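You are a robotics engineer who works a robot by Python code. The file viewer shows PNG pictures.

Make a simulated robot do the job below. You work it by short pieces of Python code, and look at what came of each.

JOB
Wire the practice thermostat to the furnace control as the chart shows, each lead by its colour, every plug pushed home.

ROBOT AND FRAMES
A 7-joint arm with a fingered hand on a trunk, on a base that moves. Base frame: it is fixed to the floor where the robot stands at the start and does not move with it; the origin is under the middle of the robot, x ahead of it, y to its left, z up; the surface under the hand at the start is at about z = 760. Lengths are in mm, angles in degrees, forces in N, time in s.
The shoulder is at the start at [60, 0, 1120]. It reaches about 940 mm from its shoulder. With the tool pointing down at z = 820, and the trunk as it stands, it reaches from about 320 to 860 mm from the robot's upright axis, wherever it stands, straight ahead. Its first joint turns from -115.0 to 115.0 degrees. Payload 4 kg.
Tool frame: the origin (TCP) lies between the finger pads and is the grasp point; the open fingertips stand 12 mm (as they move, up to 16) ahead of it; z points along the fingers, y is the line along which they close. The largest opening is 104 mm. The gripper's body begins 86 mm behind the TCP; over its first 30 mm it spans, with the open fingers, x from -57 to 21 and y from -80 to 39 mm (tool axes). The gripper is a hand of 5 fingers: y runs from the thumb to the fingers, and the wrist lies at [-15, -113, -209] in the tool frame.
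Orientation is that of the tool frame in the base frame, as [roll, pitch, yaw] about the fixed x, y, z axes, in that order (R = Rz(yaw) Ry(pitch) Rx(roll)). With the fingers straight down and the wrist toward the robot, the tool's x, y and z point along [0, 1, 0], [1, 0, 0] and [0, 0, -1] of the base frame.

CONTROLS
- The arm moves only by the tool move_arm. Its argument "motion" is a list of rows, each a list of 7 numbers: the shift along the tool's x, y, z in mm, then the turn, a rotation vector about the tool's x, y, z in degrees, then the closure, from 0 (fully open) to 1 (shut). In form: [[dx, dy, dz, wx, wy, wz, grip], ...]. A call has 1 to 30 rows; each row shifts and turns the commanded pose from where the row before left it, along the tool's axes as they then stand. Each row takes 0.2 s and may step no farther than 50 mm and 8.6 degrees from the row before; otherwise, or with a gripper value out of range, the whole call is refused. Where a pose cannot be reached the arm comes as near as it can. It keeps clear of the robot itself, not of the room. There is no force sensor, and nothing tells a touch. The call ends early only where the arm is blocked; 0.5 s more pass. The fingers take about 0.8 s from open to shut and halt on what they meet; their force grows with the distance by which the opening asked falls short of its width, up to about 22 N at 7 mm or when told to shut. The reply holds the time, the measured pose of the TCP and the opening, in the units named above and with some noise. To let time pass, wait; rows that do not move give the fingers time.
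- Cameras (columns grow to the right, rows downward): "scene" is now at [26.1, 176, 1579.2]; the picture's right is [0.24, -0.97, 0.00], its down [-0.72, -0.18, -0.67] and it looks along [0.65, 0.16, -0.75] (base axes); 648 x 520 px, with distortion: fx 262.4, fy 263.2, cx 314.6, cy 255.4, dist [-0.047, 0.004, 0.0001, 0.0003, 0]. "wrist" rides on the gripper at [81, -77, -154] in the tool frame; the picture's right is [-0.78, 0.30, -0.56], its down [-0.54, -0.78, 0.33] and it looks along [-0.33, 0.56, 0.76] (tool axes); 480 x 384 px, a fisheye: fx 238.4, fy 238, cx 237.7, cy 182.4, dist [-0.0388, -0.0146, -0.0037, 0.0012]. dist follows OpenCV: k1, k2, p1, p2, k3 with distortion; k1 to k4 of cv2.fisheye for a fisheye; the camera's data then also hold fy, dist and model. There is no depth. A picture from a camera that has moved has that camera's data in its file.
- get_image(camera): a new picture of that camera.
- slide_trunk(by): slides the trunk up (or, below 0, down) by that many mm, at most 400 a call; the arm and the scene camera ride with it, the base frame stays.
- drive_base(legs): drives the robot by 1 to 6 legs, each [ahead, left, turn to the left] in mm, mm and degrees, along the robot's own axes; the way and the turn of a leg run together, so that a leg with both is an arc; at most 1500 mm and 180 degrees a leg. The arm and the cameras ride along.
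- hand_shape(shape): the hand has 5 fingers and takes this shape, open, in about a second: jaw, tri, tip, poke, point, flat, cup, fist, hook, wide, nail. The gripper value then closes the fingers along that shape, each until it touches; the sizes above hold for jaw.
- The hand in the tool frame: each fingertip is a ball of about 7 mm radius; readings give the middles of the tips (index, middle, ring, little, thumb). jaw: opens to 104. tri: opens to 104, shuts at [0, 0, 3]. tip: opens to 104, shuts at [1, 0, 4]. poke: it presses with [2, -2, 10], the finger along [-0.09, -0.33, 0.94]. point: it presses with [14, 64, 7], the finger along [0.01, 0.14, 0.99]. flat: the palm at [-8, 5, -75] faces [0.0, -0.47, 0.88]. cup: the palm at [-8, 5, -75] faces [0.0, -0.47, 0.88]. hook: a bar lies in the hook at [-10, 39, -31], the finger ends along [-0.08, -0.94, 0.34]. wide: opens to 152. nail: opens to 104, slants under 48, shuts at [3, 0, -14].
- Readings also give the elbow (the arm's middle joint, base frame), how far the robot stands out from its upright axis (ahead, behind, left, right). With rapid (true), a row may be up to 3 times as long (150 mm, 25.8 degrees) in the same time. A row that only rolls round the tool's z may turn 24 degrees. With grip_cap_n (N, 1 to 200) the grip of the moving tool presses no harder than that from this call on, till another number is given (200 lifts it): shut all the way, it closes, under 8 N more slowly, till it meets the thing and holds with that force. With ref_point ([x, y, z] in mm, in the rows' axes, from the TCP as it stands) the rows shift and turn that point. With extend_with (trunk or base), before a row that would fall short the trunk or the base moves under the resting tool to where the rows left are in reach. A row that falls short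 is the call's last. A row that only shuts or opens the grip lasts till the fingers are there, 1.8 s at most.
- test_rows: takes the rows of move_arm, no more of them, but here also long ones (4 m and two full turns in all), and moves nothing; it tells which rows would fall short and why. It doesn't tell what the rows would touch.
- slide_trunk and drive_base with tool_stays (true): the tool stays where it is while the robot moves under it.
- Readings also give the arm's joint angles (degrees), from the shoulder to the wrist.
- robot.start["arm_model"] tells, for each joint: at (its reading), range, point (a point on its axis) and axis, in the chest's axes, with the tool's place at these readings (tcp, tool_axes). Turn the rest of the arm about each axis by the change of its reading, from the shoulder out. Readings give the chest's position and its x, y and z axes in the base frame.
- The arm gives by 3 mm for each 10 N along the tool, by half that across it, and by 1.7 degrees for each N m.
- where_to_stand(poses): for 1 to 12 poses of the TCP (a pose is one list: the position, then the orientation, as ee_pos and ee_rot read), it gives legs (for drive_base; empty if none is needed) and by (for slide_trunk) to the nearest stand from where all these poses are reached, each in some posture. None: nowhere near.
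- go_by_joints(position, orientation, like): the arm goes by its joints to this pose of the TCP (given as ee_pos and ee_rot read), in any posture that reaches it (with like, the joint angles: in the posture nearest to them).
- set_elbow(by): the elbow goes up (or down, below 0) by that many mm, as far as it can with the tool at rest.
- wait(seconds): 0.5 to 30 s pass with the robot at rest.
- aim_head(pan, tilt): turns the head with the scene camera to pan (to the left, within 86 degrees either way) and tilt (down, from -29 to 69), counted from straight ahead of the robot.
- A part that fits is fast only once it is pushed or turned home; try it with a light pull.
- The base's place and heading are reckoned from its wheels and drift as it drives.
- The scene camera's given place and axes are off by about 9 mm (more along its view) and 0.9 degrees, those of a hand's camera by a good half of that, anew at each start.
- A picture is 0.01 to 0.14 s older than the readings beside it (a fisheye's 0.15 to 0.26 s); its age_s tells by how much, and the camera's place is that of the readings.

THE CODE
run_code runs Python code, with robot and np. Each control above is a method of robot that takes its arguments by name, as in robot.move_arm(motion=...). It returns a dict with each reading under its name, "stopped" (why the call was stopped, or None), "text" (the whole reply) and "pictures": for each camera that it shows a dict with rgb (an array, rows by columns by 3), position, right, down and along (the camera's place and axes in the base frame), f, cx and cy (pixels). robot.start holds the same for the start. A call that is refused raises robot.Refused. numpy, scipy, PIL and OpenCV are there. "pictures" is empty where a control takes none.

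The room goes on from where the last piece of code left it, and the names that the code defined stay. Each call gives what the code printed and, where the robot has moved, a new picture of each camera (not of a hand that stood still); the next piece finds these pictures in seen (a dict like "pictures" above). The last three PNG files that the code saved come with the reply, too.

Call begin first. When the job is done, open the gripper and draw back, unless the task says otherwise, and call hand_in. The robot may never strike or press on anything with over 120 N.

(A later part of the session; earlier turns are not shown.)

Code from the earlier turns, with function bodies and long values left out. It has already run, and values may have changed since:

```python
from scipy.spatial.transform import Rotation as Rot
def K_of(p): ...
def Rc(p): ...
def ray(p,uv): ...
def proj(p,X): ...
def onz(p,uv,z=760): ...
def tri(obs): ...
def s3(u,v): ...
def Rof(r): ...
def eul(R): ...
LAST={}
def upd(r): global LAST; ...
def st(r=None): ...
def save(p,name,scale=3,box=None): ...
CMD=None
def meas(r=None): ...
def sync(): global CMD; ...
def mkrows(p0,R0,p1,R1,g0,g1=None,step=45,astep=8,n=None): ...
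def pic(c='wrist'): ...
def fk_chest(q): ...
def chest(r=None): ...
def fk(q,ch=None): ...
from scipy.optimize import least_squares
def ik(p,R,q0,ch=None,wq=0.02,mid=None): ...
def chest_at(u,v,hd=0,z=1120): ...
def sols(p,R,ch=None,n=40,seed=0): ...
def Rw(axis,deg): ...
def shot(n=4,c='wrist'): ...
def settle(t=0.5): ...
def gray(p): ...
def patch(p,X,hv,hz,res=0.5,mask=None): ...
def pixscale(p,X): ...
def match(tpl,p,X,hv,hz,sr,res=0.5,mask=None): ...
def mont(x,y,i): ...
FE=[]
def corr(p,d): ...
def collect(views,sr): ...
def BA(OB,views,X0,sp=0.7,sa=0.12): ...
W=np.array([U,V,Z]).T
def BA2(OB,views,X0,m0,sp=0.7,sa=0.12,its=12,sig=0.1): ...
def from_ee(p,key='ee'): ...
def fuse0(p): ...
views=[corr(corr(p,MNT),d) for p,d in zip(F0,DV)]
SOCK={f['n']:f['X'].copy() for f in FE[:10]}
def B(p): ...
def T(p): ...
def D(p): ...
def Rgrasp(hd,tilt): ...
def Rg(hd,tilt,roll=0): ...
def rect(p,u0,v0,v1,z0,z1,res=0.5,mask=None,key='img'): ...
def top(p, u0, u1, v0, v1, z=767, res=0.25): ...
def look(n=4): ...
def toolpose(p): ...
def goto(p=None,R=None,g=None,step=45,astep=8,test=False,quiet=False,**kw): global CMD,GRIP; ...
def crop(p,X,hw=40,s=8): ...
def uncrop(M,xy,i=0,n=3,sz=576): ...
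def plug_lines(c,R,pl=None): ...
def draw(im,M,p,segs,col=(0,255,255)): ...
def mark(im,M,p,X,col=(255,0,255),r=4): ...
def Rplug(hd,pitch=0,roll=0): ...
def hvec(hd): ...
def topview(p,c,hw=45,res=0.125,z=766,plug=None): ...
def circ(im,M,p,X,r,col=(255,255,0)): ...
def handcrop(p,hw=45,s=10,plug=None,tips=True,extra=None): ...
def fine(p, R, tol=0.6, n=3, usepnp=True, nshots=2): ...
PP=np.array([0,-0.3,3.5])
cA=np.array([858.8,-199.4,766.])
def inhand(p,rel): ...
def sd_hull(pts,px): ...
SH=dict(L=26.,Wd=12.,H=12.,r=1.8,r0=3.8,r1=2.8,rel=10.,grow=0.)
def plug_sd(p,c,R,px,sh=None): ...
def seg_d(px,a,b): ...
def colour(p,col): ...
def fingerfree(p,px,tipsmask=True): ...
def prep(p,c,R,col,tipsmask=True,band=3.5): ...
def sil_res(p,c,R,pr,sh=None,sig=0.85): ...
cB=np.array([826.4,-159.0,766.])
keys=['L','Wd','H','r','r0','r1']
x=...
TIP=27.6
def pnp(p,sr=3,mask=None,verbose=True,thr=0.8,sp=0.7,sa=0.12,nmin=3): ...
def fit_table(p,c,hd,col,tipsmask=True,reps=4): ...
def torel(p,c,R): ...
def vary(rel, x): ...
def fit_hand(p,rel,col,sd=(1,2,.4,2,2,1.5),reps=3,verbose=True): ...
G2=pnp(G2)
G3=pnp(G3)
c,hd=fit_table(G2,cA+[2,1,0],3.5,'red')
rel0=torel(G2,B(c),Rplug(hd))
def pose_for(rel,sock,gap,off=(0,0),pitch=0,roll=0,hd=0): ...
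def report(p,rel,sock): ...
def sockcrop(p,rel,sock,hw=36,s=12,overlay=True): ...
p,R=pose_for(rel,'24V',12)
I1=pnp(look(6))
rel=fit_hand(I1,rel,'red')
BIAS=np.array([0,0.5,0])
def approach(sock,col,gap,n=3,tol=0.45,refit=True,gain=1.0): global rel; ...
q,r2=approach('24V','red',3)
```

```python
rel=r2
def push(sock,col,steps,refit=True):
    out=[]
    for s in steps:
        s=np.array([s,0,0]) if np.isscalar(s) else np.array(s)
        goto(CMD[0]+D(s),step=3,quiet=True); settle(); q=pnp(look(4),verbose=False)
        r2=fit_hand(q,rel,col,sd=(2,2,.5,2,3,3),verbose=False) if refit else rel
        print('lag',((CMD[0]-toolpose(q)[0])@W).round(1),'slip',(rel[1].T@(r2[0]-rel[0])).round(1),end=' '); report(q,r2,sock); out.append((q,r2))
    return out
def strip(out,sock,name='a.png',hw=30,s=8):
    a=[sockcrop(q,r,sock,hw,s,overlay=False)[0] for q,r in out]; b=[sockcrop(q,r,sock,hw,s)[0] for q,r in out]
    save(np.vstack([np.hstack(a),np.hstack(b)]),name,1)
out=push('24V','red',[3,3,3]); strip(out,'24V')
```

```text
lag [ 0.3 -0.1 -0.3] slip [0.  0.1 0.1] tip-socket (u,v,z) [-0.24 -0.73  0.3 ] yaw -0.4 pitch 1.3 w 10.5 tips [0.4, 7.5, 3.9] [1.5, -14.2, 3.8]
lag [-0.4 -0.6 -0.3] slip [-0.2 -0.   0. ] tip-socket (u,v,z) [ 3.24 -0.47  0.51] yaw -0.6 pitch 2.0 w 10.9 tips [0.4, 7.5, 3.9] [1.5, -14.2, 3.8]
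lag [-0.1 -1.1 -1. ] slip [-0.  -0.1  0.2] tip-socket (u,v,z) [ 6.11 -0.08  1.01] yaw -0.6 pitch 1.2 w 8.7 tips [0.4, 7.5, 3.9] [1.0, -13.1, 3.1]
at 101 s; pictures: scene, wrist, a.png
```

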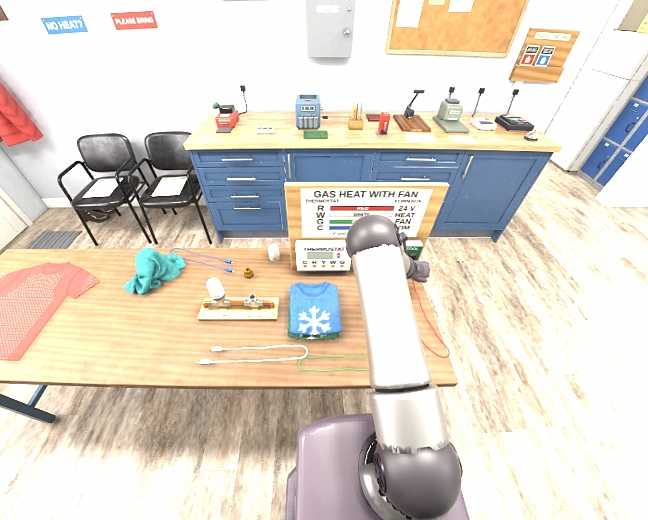

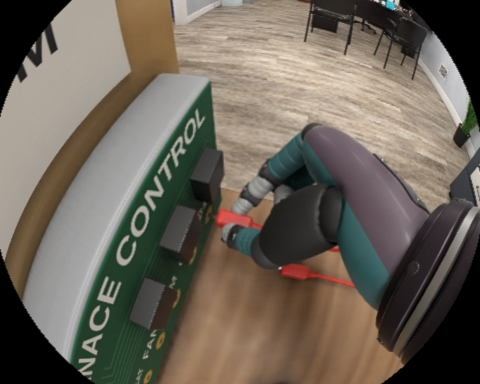

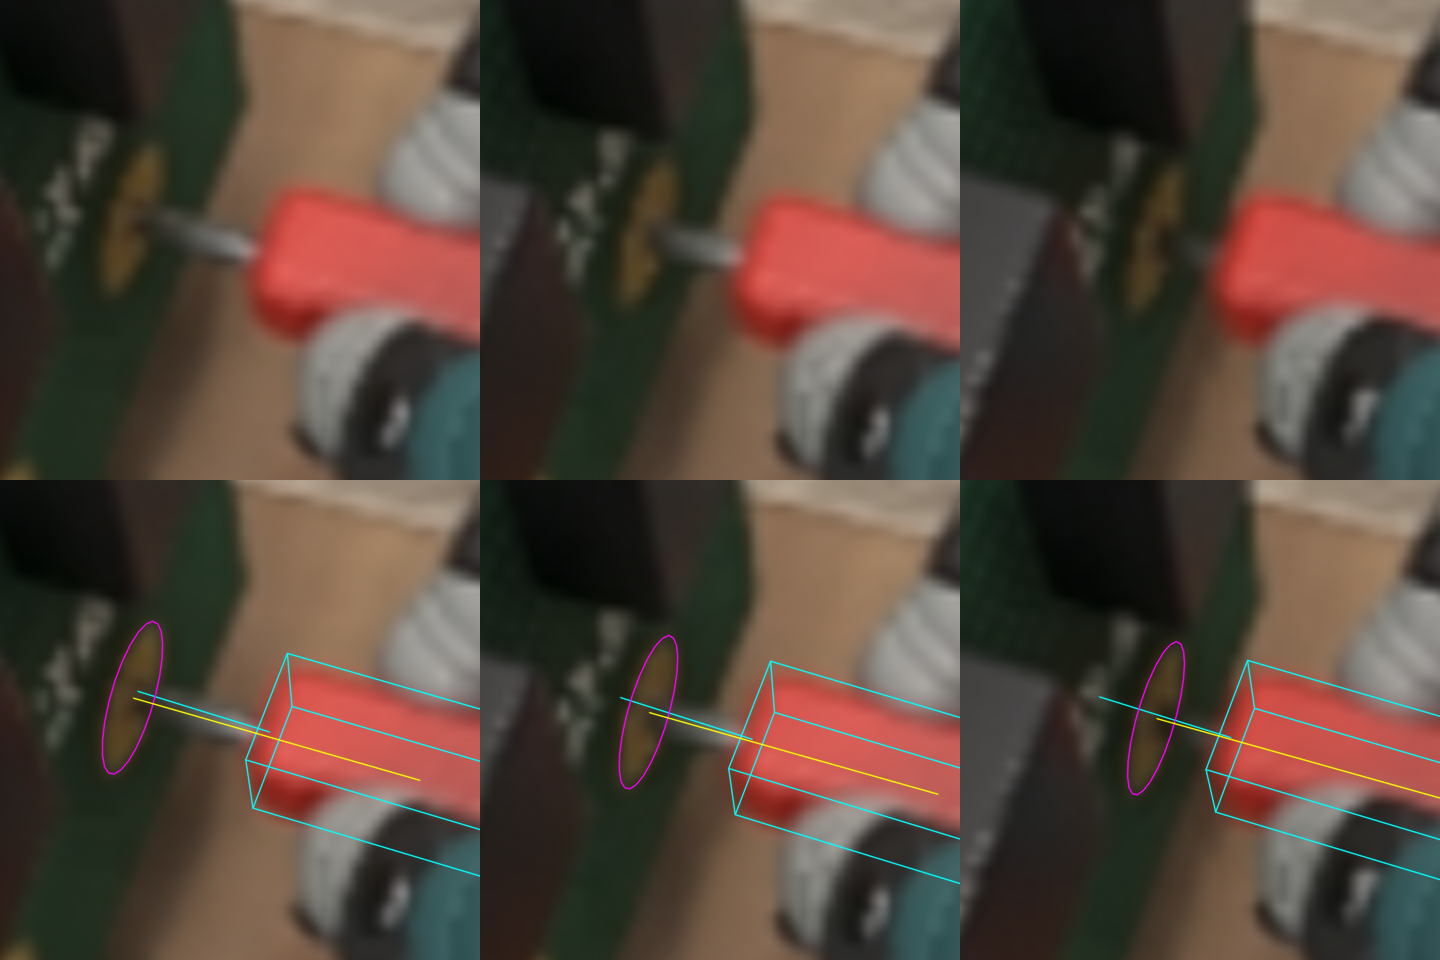

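```python
out=push('24V','red',[[3,0,-.5],3,2,2]); strip(out,'24V')
```

```text
lag [ 0.9 -0.7 -0.8] slip [-0.3 -0.2  0. ] tip-socket (u,v,z) [ 7.86 -0.3   0.38] yaw -0.1 pitch 1.7 w 8.7 tips [0.4, 7.5, 3.9] [1.0, -13.1, 3.1]
lag [ 2.5 -0.3 -0.6] slip [-0.8 -0.2  0.2] tip-socket (u,v,z) [8.54 0.6  2.63] yaw 2.5 pitch 6.5 w 8.7 tips [0.4, 7.5, 3.9] [1.0, -13.1, 3.1]
lag [ 3.   0.  -0.5] slip [-1.2 -0.4  0. ] tip-socket (u,v,z) [9.36 1.   3.58] yaw 4.6 pitch 8.9 w 8.7 tips [0.4, 7.5, 3.9] [0.3, -13.6, 1.7]
lag [ 1.5 -0.5 -0.4] slip [-1.  -0.1  0. ] tip-socket (u,v,z) [13.57 -0.74 -0.36] yaw -0.7 pitch 0.9 w 8.8 tips [0.4, 7.5, 3.9] [0.3, -13.6, 1.7]
at 106 s; pictures: scene, wrist, a.png
```

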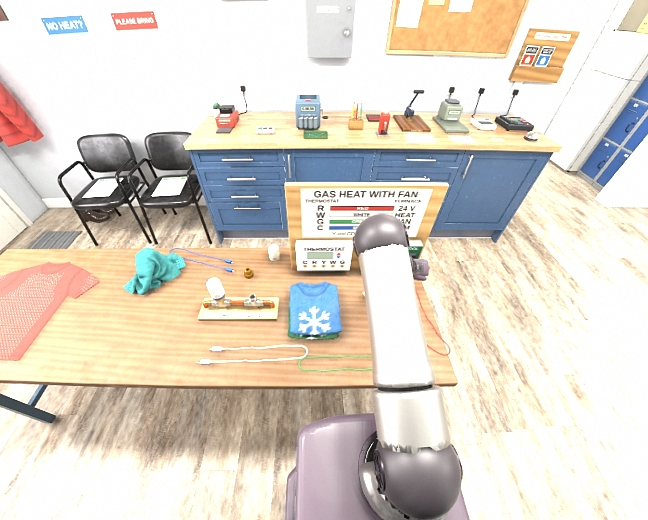

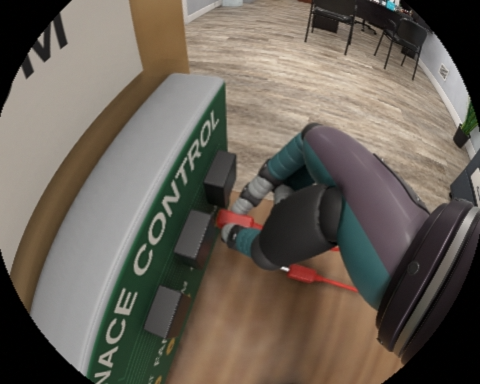

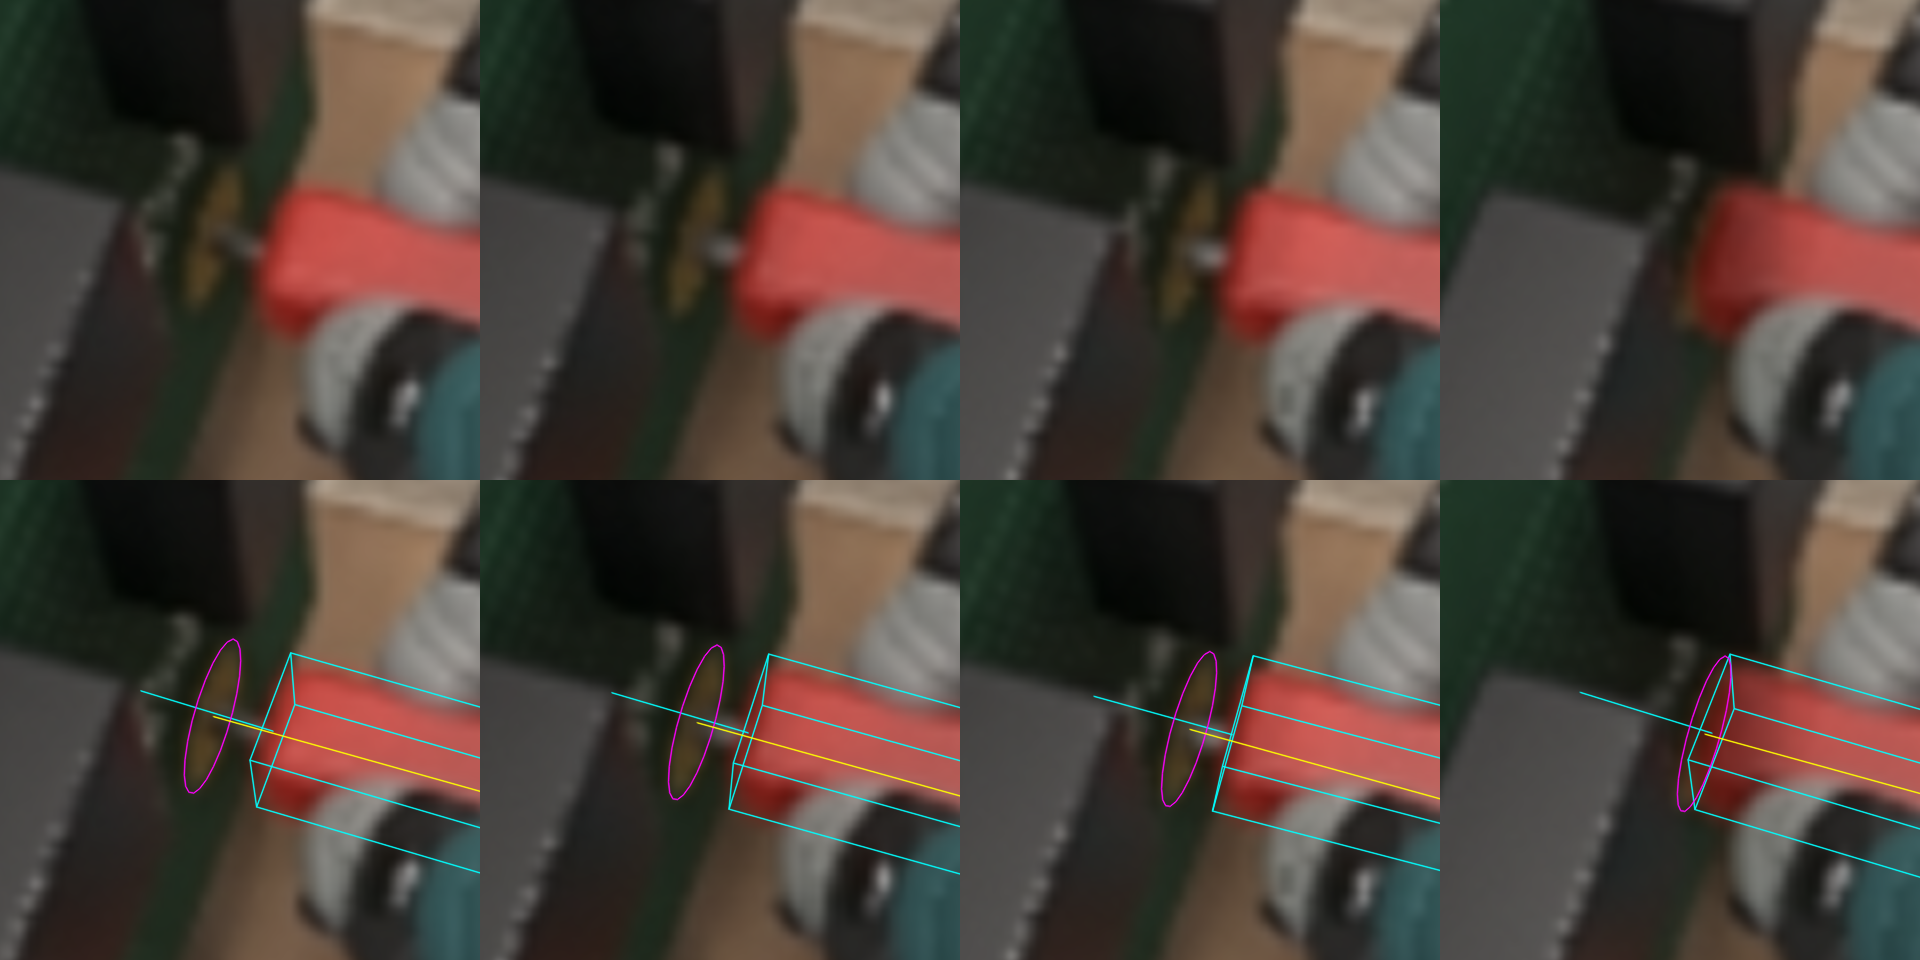

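```python
out=push('24V','red',[2.5,-4,-1.5,3.5]); strip(out,'24V')
```

```text
at [ 894.22 -168.73  830.9 ] err [-4.13  2.16  1.38] aerr [ 0.04  0.07 -0.2 ] w 8.8 q [-3.2, 66.2, -25.2, 80.8, 101.5, -13.2, -3.8]
lag [ 3.5 -0.6 -0.4] slip [-1.3 -0.3 -0. ] tip-socket (u,v,z) [13.75 -0.87 -0.72] yaw -0.9 pitch 0.3 w 8.8 tips [0.4, 7.5, 3.9] [0.3, -13.6, 1.7]
lag [ 0.5 -0.9 -0.4] slip [-0.4 -0.4  0.1] tip-socket (u,v,z) [13.61 -0.58  0.32] yaw -0.8 pitch 2.3 w 8.8 tips [0.4, 7.5, 3.9] [2.0, -13.1, 2.0]
lag [-0.7 -0.9 -0.3] slip [-0.  -0.4 -0. ] tip-socket (u,v,z) [13.73 -0.84 -0.16] yaw -1.2 pitch 1.8 w 8.8 tips [0.4, 7.5, 3.9] [2.0, -13.1, 2.0]
lag [ 2.  -0.6 -0.5] slip [-0.8 -0.   0.1] tip-socket (u,v,z) [13.64 -0.71 -0.16] yaw -1.1 pitch 0.9 w 8.7 tips [0.4, 7.5, 3.9] [0.4, -13.9, 2.1]
at 110 s; pictures: scene, wrist, a.png
```

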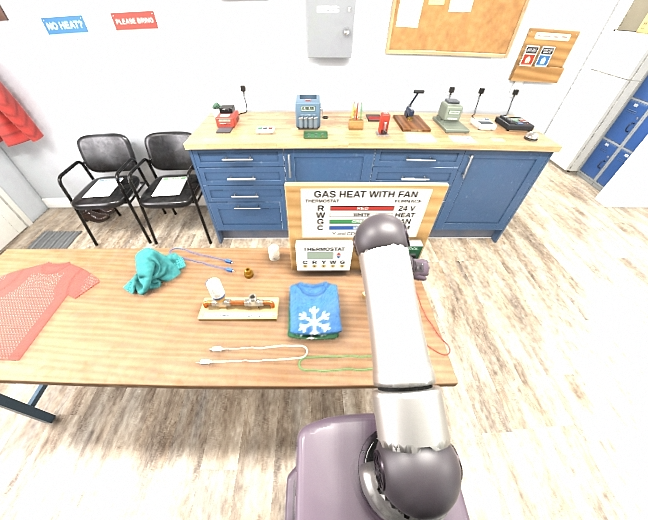

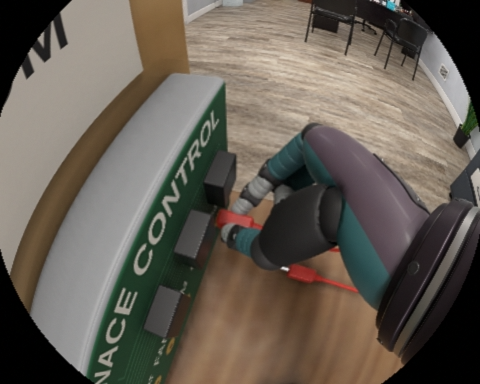

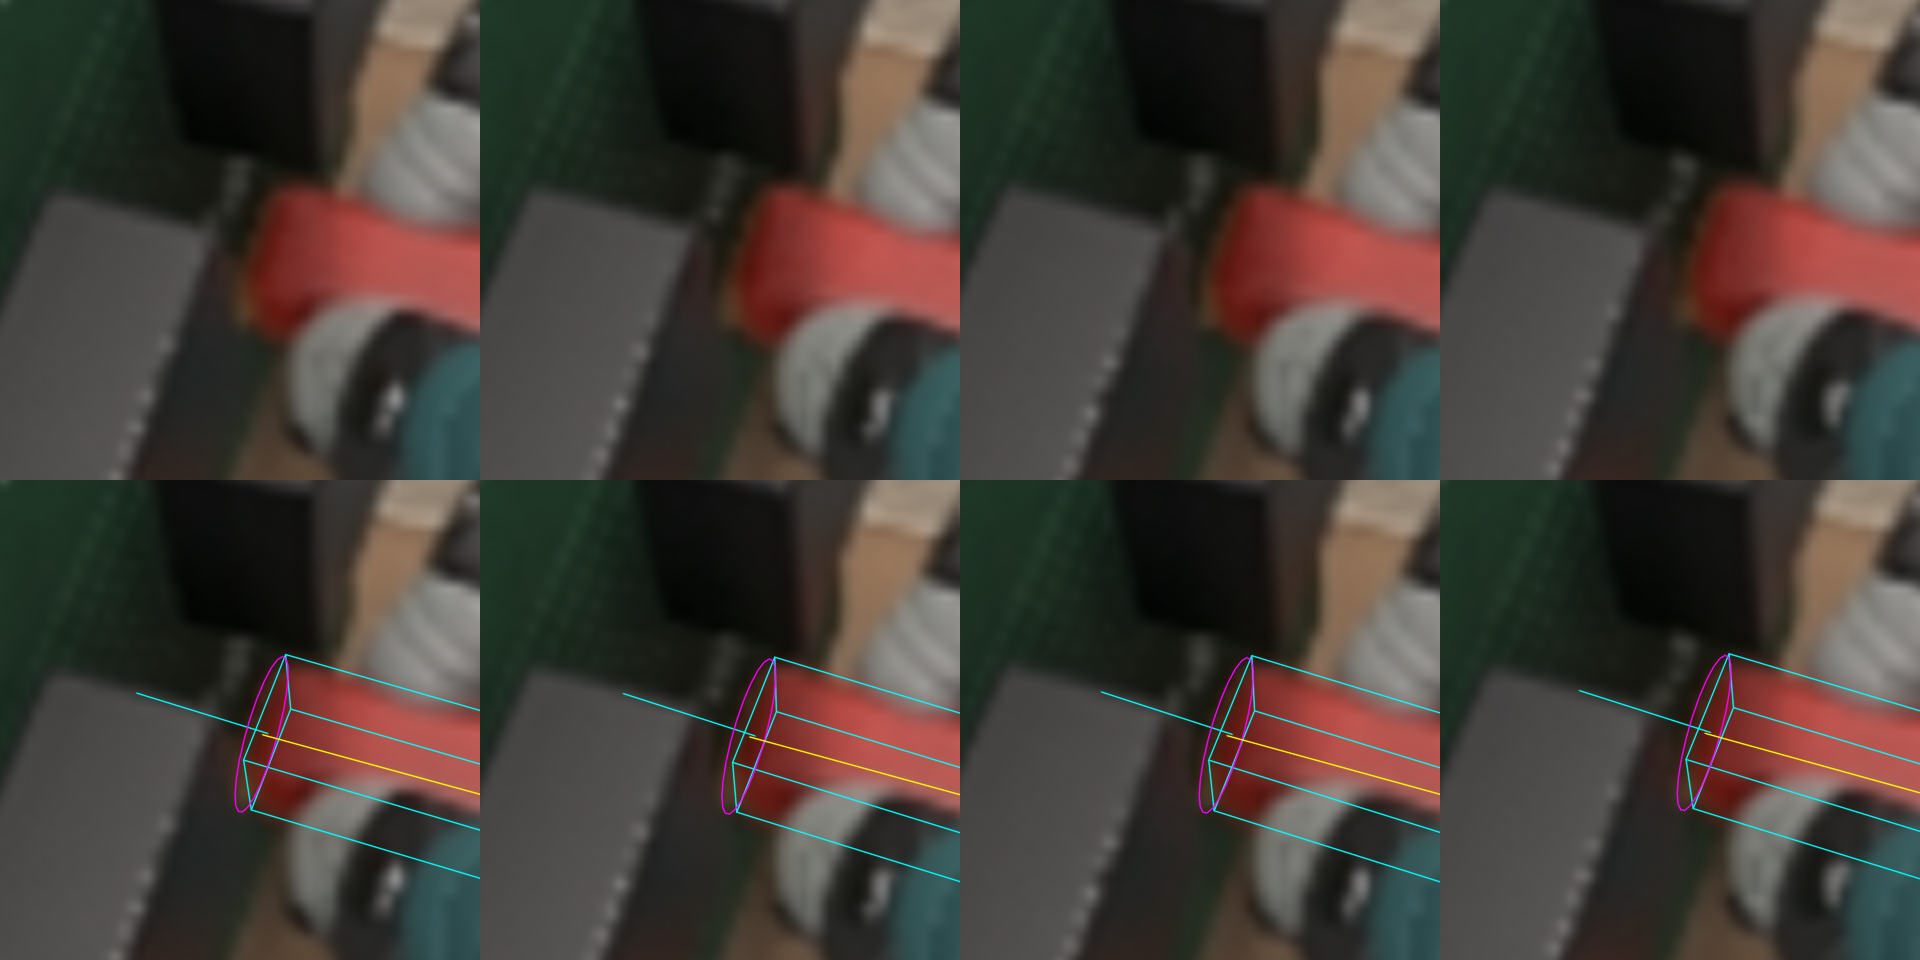

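```python
def release(back=2.5,g=0.77):
    goto(CMD[0]+D([-back,0,0]),quiet=True); goto(g=g,quiet=True); settle()
    print('w',LAST['width'])
    goto(CMD[0]+D([-10,0,16]),step=7,quiet=True); goto(CMD[0]+D([-40,0,30]),step=20,quiet=True)
release()
goto(B([790,-160,880]),Rg(3,35),g=0.7); settle(); H=pnp(look())
save(H,'a.png',3)
c,hd=fit_table(H,cB,3.5,'red',tipsmask=False)
save(topview(H,c,plug=(c,hd))[0],'b.png',1)
```

```text
w 26.5
at [ 789.98 -160.39  880.4 ] err [-0.02 -0.39  0.4 ] aerr [ 0.09 -0.1   0.05] w 31.4 q [1.4, 48.6, -18.3, 107.3, 49.3, -21.2, 37.1]
pnp n 14 med px 0.023 tcp shift [ 0.39 -0.25 -0.31] rot [ 0.03 -0.03 -0.02]
table fit [ 827.2  -158.03   -5.23    0.07] rms 0.094
at 116 s; pictures: scene, wrist, a.png, b.png
```

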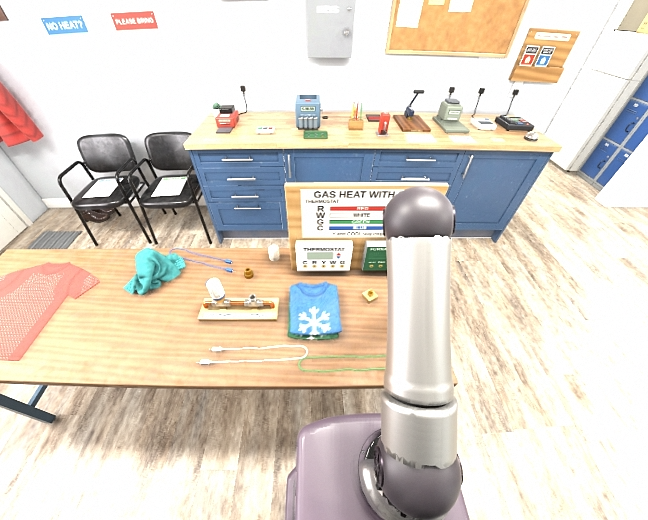

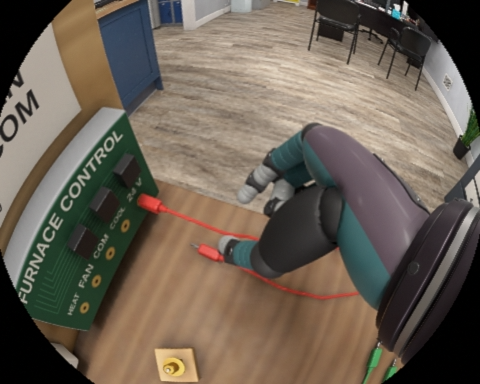

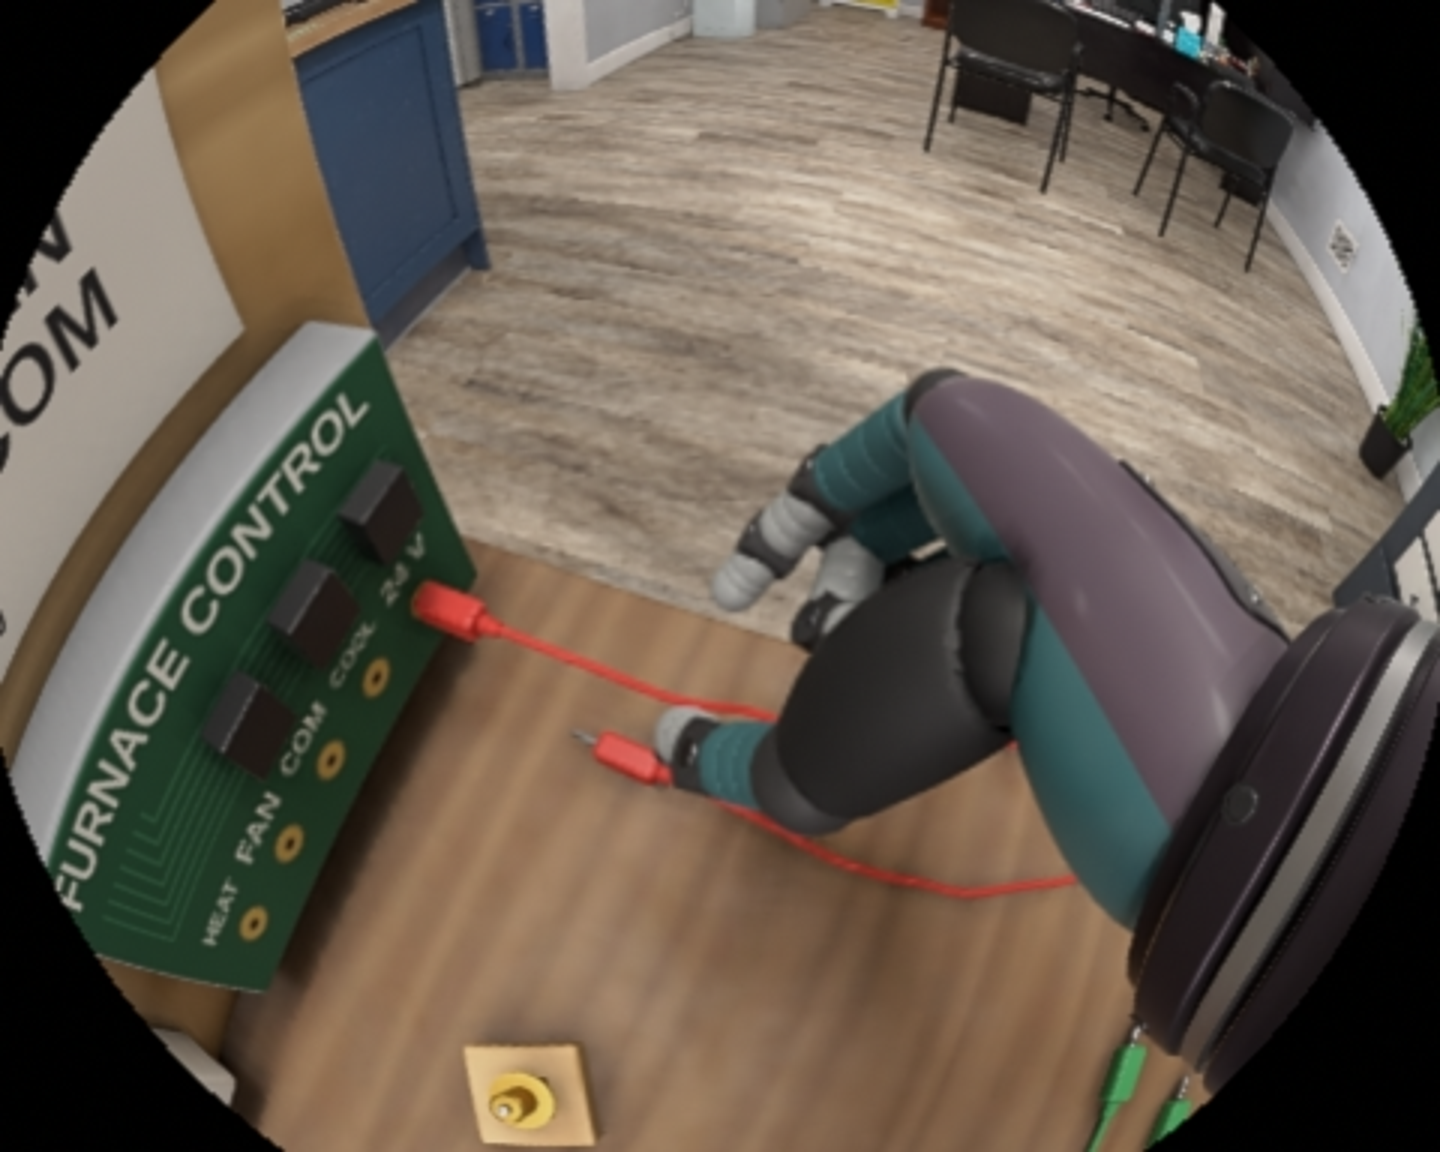

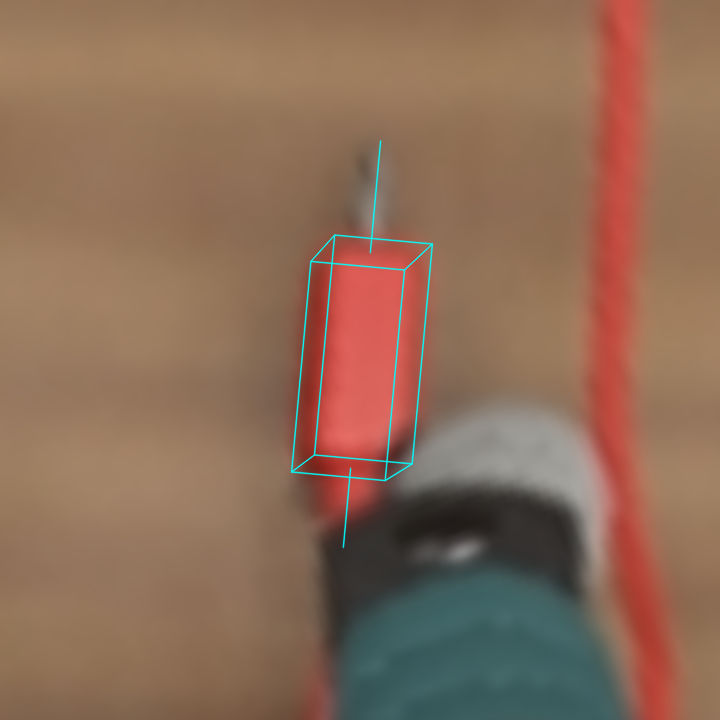

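```python
cB,hdB=c,-4.5
def grasp_pose(c,hd,tilt=35,back=2,up=2):
    R=Rg(hd,tilt); return B(c-back*hvec(hd)+[0,0,up])-R@PP,R
g,R=grasp_pose(cB,hdB)
goto(g+D([0,14,45]),R,g=0.76); goto(g+D([0,12,16]),step=10); settle(); q=pnp(look())
save(handcrop(q,70,6,plug=(B(cB),Rplug(hdB)))[0],'a.png',1)
```

```text
at [ 826.22 -144.2   815.6 ] err [ 3.03 -0.19 -0.27] aerr [ 0.25  0.08 -0.24] w 22.1 q [-8.0, 62.9, -23.7, 95.5, 77.5, -20.0, 27.1]
at [ 822.68 -145.7   788.4 ] err [-0.5   0.32  1.53] aerr [ 0.25  0.08 -0.24] w 24.7 q [-6.6, 66.7, -22.2, 93.9, 72.7, -21.5, 32.8]
pnp n 9 med px 0.021 tcp shift [ 0.21 -0.11  0.33] rot [ 0.09 -0.04  0.07]
at 119 s; pictures: scene, wrist, a.png
```

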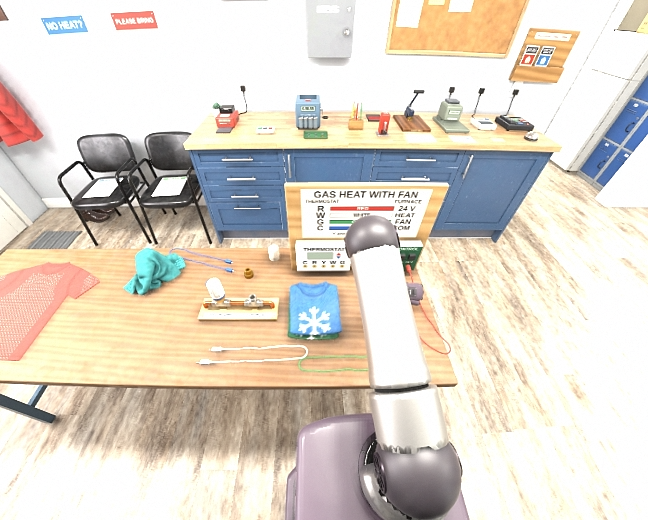

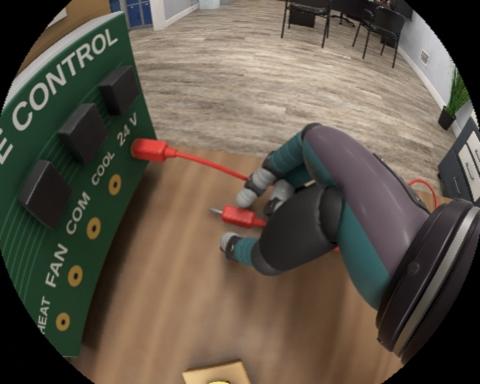

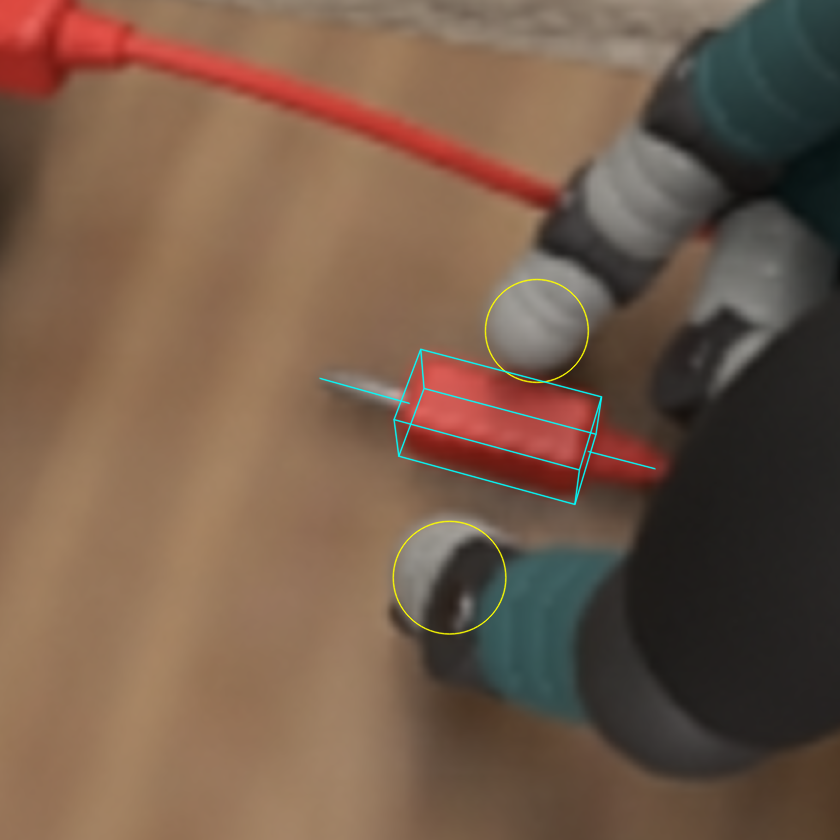

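```python
def down_and_close(c,hd,col,tilt=35,usepnp=True,lift=24):
    global rel,G2,G3
    g,R=grasp_pose(c,hd,tilt)
    goto(g+[0,0,10],R,step=6,quiet=True); settle(); q=look(3)
    if usepnp: q=pnp(q,verbose=False)
    c,hd2=fit_table(q,c,hd,col); hd=(hd+hd2)/2
    g,R=grasp_pose(c,hd,tilt); e=g+[0,0,10]-toolpose(q)[0]; print('corr',e@W)
    e[2]=0
    goto(CMD[0]+e+[0,0,-11.5],R,step=4,quiet=True); settle(); q=look(1); print('down',(toolpose(q)[0]-g)@W)
    goto(g=0.86,grip_cap_n=6,quiet=True); goto(g=1.0,grip_cap_n=6,quiet=True); settle()
    goto(g=1.0,grip_cap_n=200,quiet=True); settle(1); G2=look(6); print(LAST['fingertips'][0],LAST['fingertips'][4],LAST['width'])
    goto(CMD[0]+[0,0,lift],step=8,quiet=True); settle(); G3=look(6)
    if usepnp: G2=pnp(G2); G3=pnp(G3)
    c,hd=fit_table(G2,c,hd,col); rel0=torel(G2,B(c),Rplug(hd)); print(rel0[0],rel0[1][:,0])
    rel=fit_hand(G3,rel0,col); print(rel[0],rel[1][:,0],LAST['fingertips'][0],LAST['fingertips'][4],LAST['width'])
    save(np.hstack([handcrop(G2,40,10,plug=inhand(G2,rel0))[0],handcrop(G3,40,10,plug=inhand(G3,rel))[0]]),'a.png',1)
down_and_close(cB,hdB,'red')
```

```text
table fit [ 826.99 -158.36   -7.53    0.23] rms 0.099
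corr [-1.01 -0.41 -0.41]
down [-1.37  0.73  0.94]
[1.5, 11.9, 2.9] [1.9, -11.0, 2.5] 11.9
pnp n 6 med px 0.022 tcp shift [ 0.29 -0.1   0.76] rot [0.13 0.04 0.02]
pnp n 9 med px 0.018 tcp shift [0.63 0.53 1.34] rot [ 0.12 -0.1   0.  ]
table fit [ 826.97 -159.81   -8.33    0.24] rms 0.117
[0.65 2.   6.84] [0.82 0.04 0.57]
hand fit [-0.36  0.17 -0.04 -1.41  2.31  5.06  0.2 ] rms 0.092
[0.34 1.82 6.67] [ 0.79 -0.05  0.61] [0.6, 12.3, 4.0] [0.5, -11.3, 3.0] 10.3
at 128 s; pictures: scene, wrist, a.png
```

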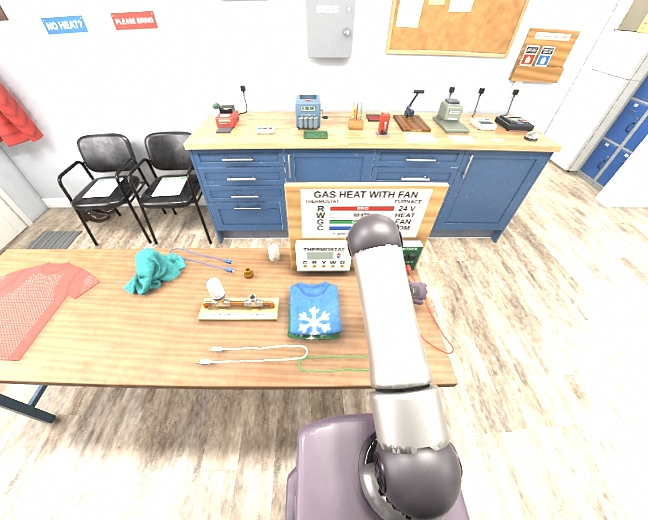

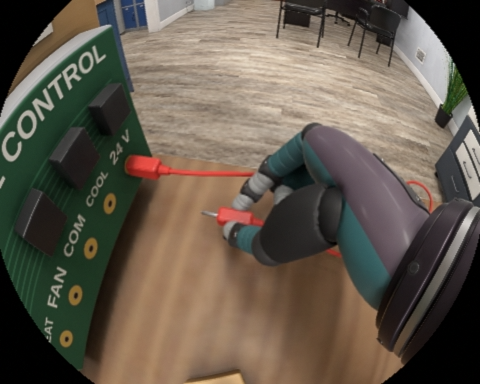

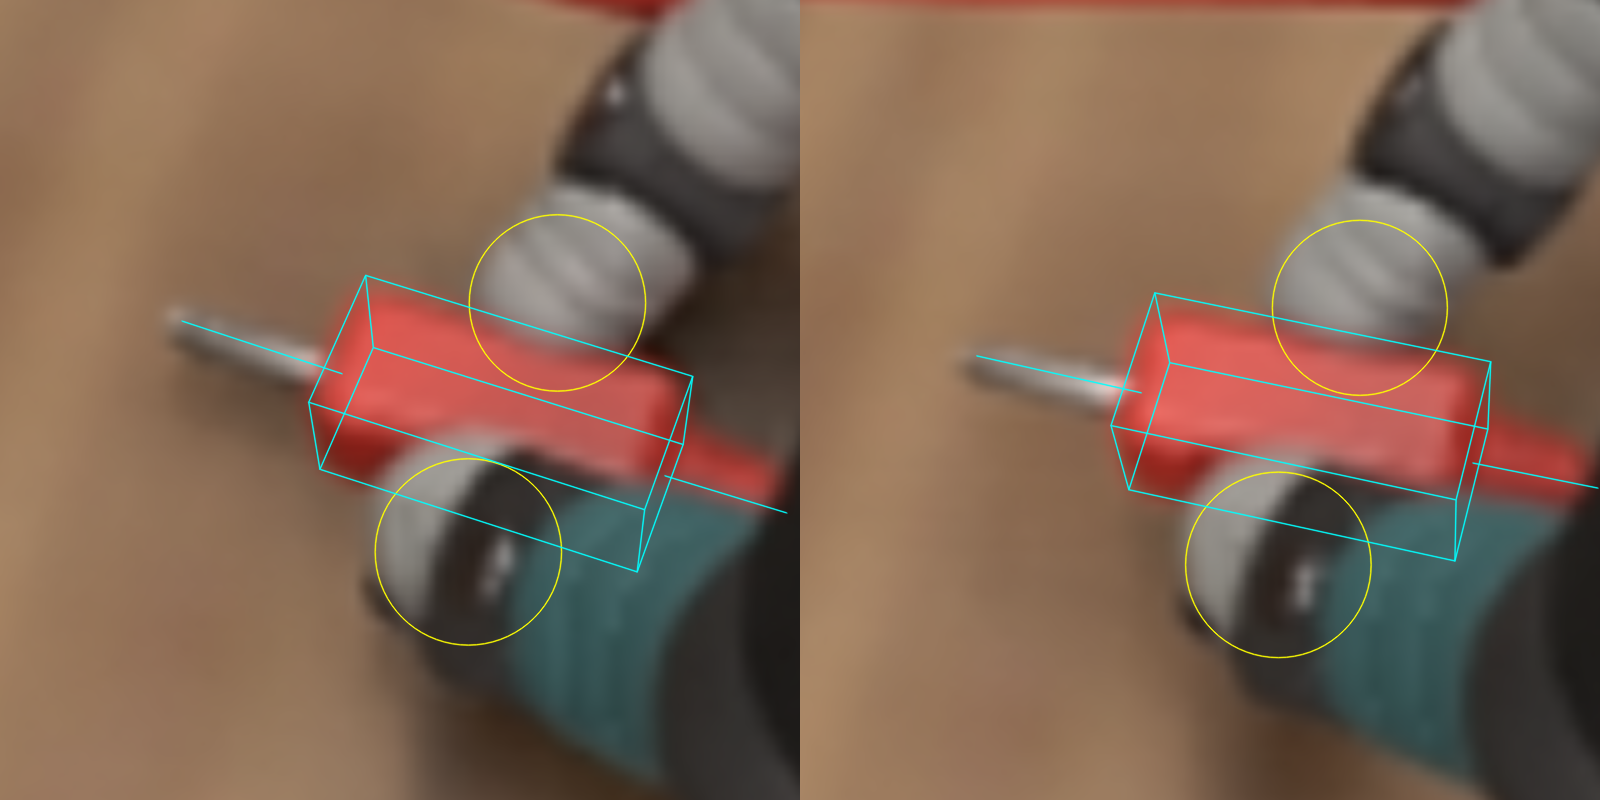

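```python
goto(B([790,-150,880]),Rg(0,35),step=20); goto(B([760,-80,950]),step=25); settle(); q=look(); save(q,'a.png',2)
goto(B([760,80,960]),step=25); settle(); q=look(); save(q,'b.png',2)
rel=fit_hand(q,rel,'red'); print(rel[0],rel[1][:,0])
```

```text
at [ 790.94 -149.24  880.  ] err [0.94 0.76 0.  ] aerr [ 0.33  0.3  -0.18] w 10.3 q [-5.4, 49.7, -23.3, 106.8, 61.3, -18.9, 32.5]
at [760.21 -78.99 950.9 ] err [0.21 1.01 0.9 ] aerr [ 0.33  0.2  -0.18] w 10.3 q [-22.5, 37.0, -31.7, 116.2, 89.0, -19.2, 9.4]
at [760.29  79.72 960.7 ] err [ 0.29 -0.28  0.7 ] aerr [ 0.25  0.2  -0.34] w 10.4 q [-35.2, 34.5, -18.6, 111.9, 114.0, -39.9, -2.0]
hand fit [-0.08 -0.01 -0.09  1.23  0.74 -0.88  0.14] rms 0.109
[0.21 1.84 6.7 ] [ 0.79 -0.03  0.62]
at 134 s; pictures: scene, wrist, a.png, b.png
```

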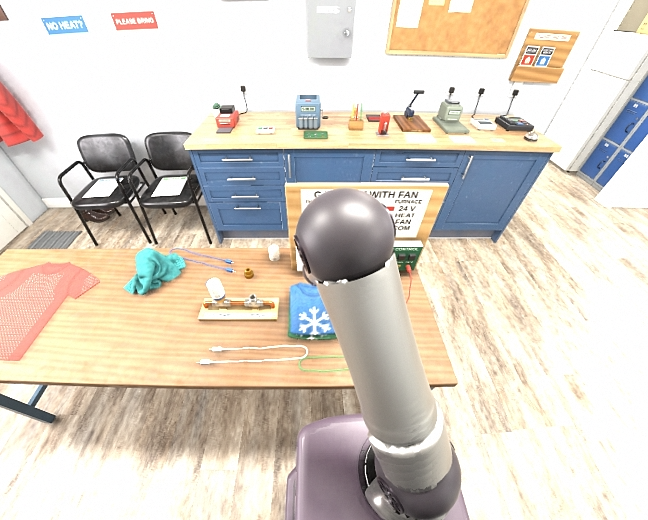

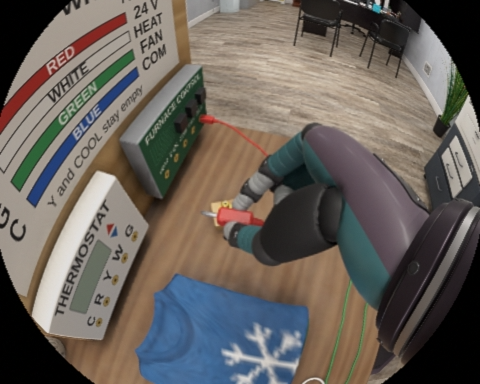

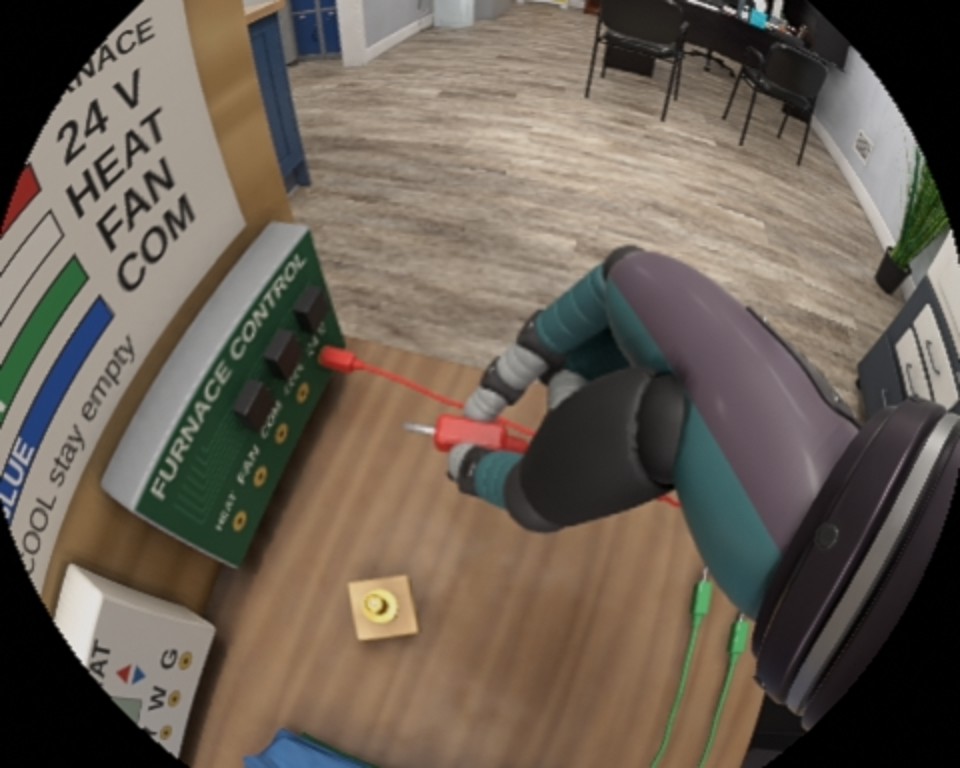

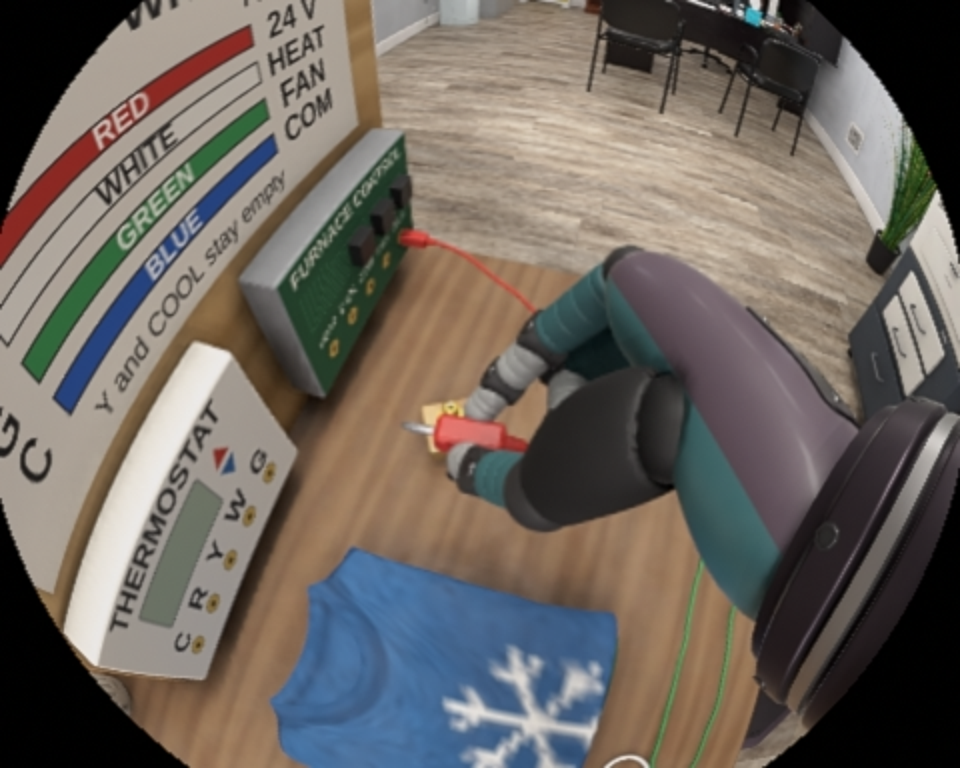

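```python
rel0=torel(G2,B([826.97,-159.81,766]),Rplug(-8.33))
rel=fit_hand(G3,rel0,'red',sd=(1,2,.3,1,.7,4)); print(rel[0],rel[1][:,0])
goto(B([790,190,900]),step=25)
p,R=pose_for(rel,'R',40); goto(p+[0,0,10],R,step=20)
p,R=pose_for(rel,'R',12); goto(p,R,step=10); settle()
I1=pnp(look(6)); rel=fit_hand(I1,rel,'red',sd=(1,2,.3,1,.7,3)); report(I1,rel,'R')
save(np.hstack([sockcrop(I1,rel,'R',overlay=o)[0] for o in (0,1)]),'a.png',1)
```

```text
hand fit [-0.37  0.14 -0.04 -0.47  0.37  6.08  0.18] rms 0.09
[0.33 1.84 6.67] [ 0.81 -0.06  0.58]
at [791.19 189.97 901.5 ] err [ 1.19 -0.03  1.5 ] aerr [ 0.16 -0.   -0.1 ] w 10.3 q [-40.4, 49.5, -12.1, 95.8, 121.5, -48.3, 0.6]
at [839.   202.59 842.  ] err [-0.64  1.1   1.53] aerr [-0.06  0.24 -0.1 ] w 11.4 q [-36.4, 62.8, -9.7, 79.9, 124.5, -51.6, -0.5]
at [867.96 201.41 832.8 ] err [ 0.32 -0.08  2.33] aerr [-0.06  0.24 -0.1 ] w 11.4 q [-34.6, 66.7, -9.9, 73.2, 126.0, -52.2, -4.1]
pnp n 20 med px 0.066 tcp shift [ 0.02  0.05 -0.25] rot [-0.03 -0.01  0.02]
hand fit [ 0.44 -0.24 -0.02 -0.13 -0.   -1.37  0.26] rms 0.106
tip-socket (u,v,z) [-11.36  -0.94   1.11] yaw -1.5 pitch -0.2 w 11.4 tips [0.6, 12.3, 4.0] [0.3, -11.0, 2.7]
at 138 s; pictures: scene, wrist, a.png
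```

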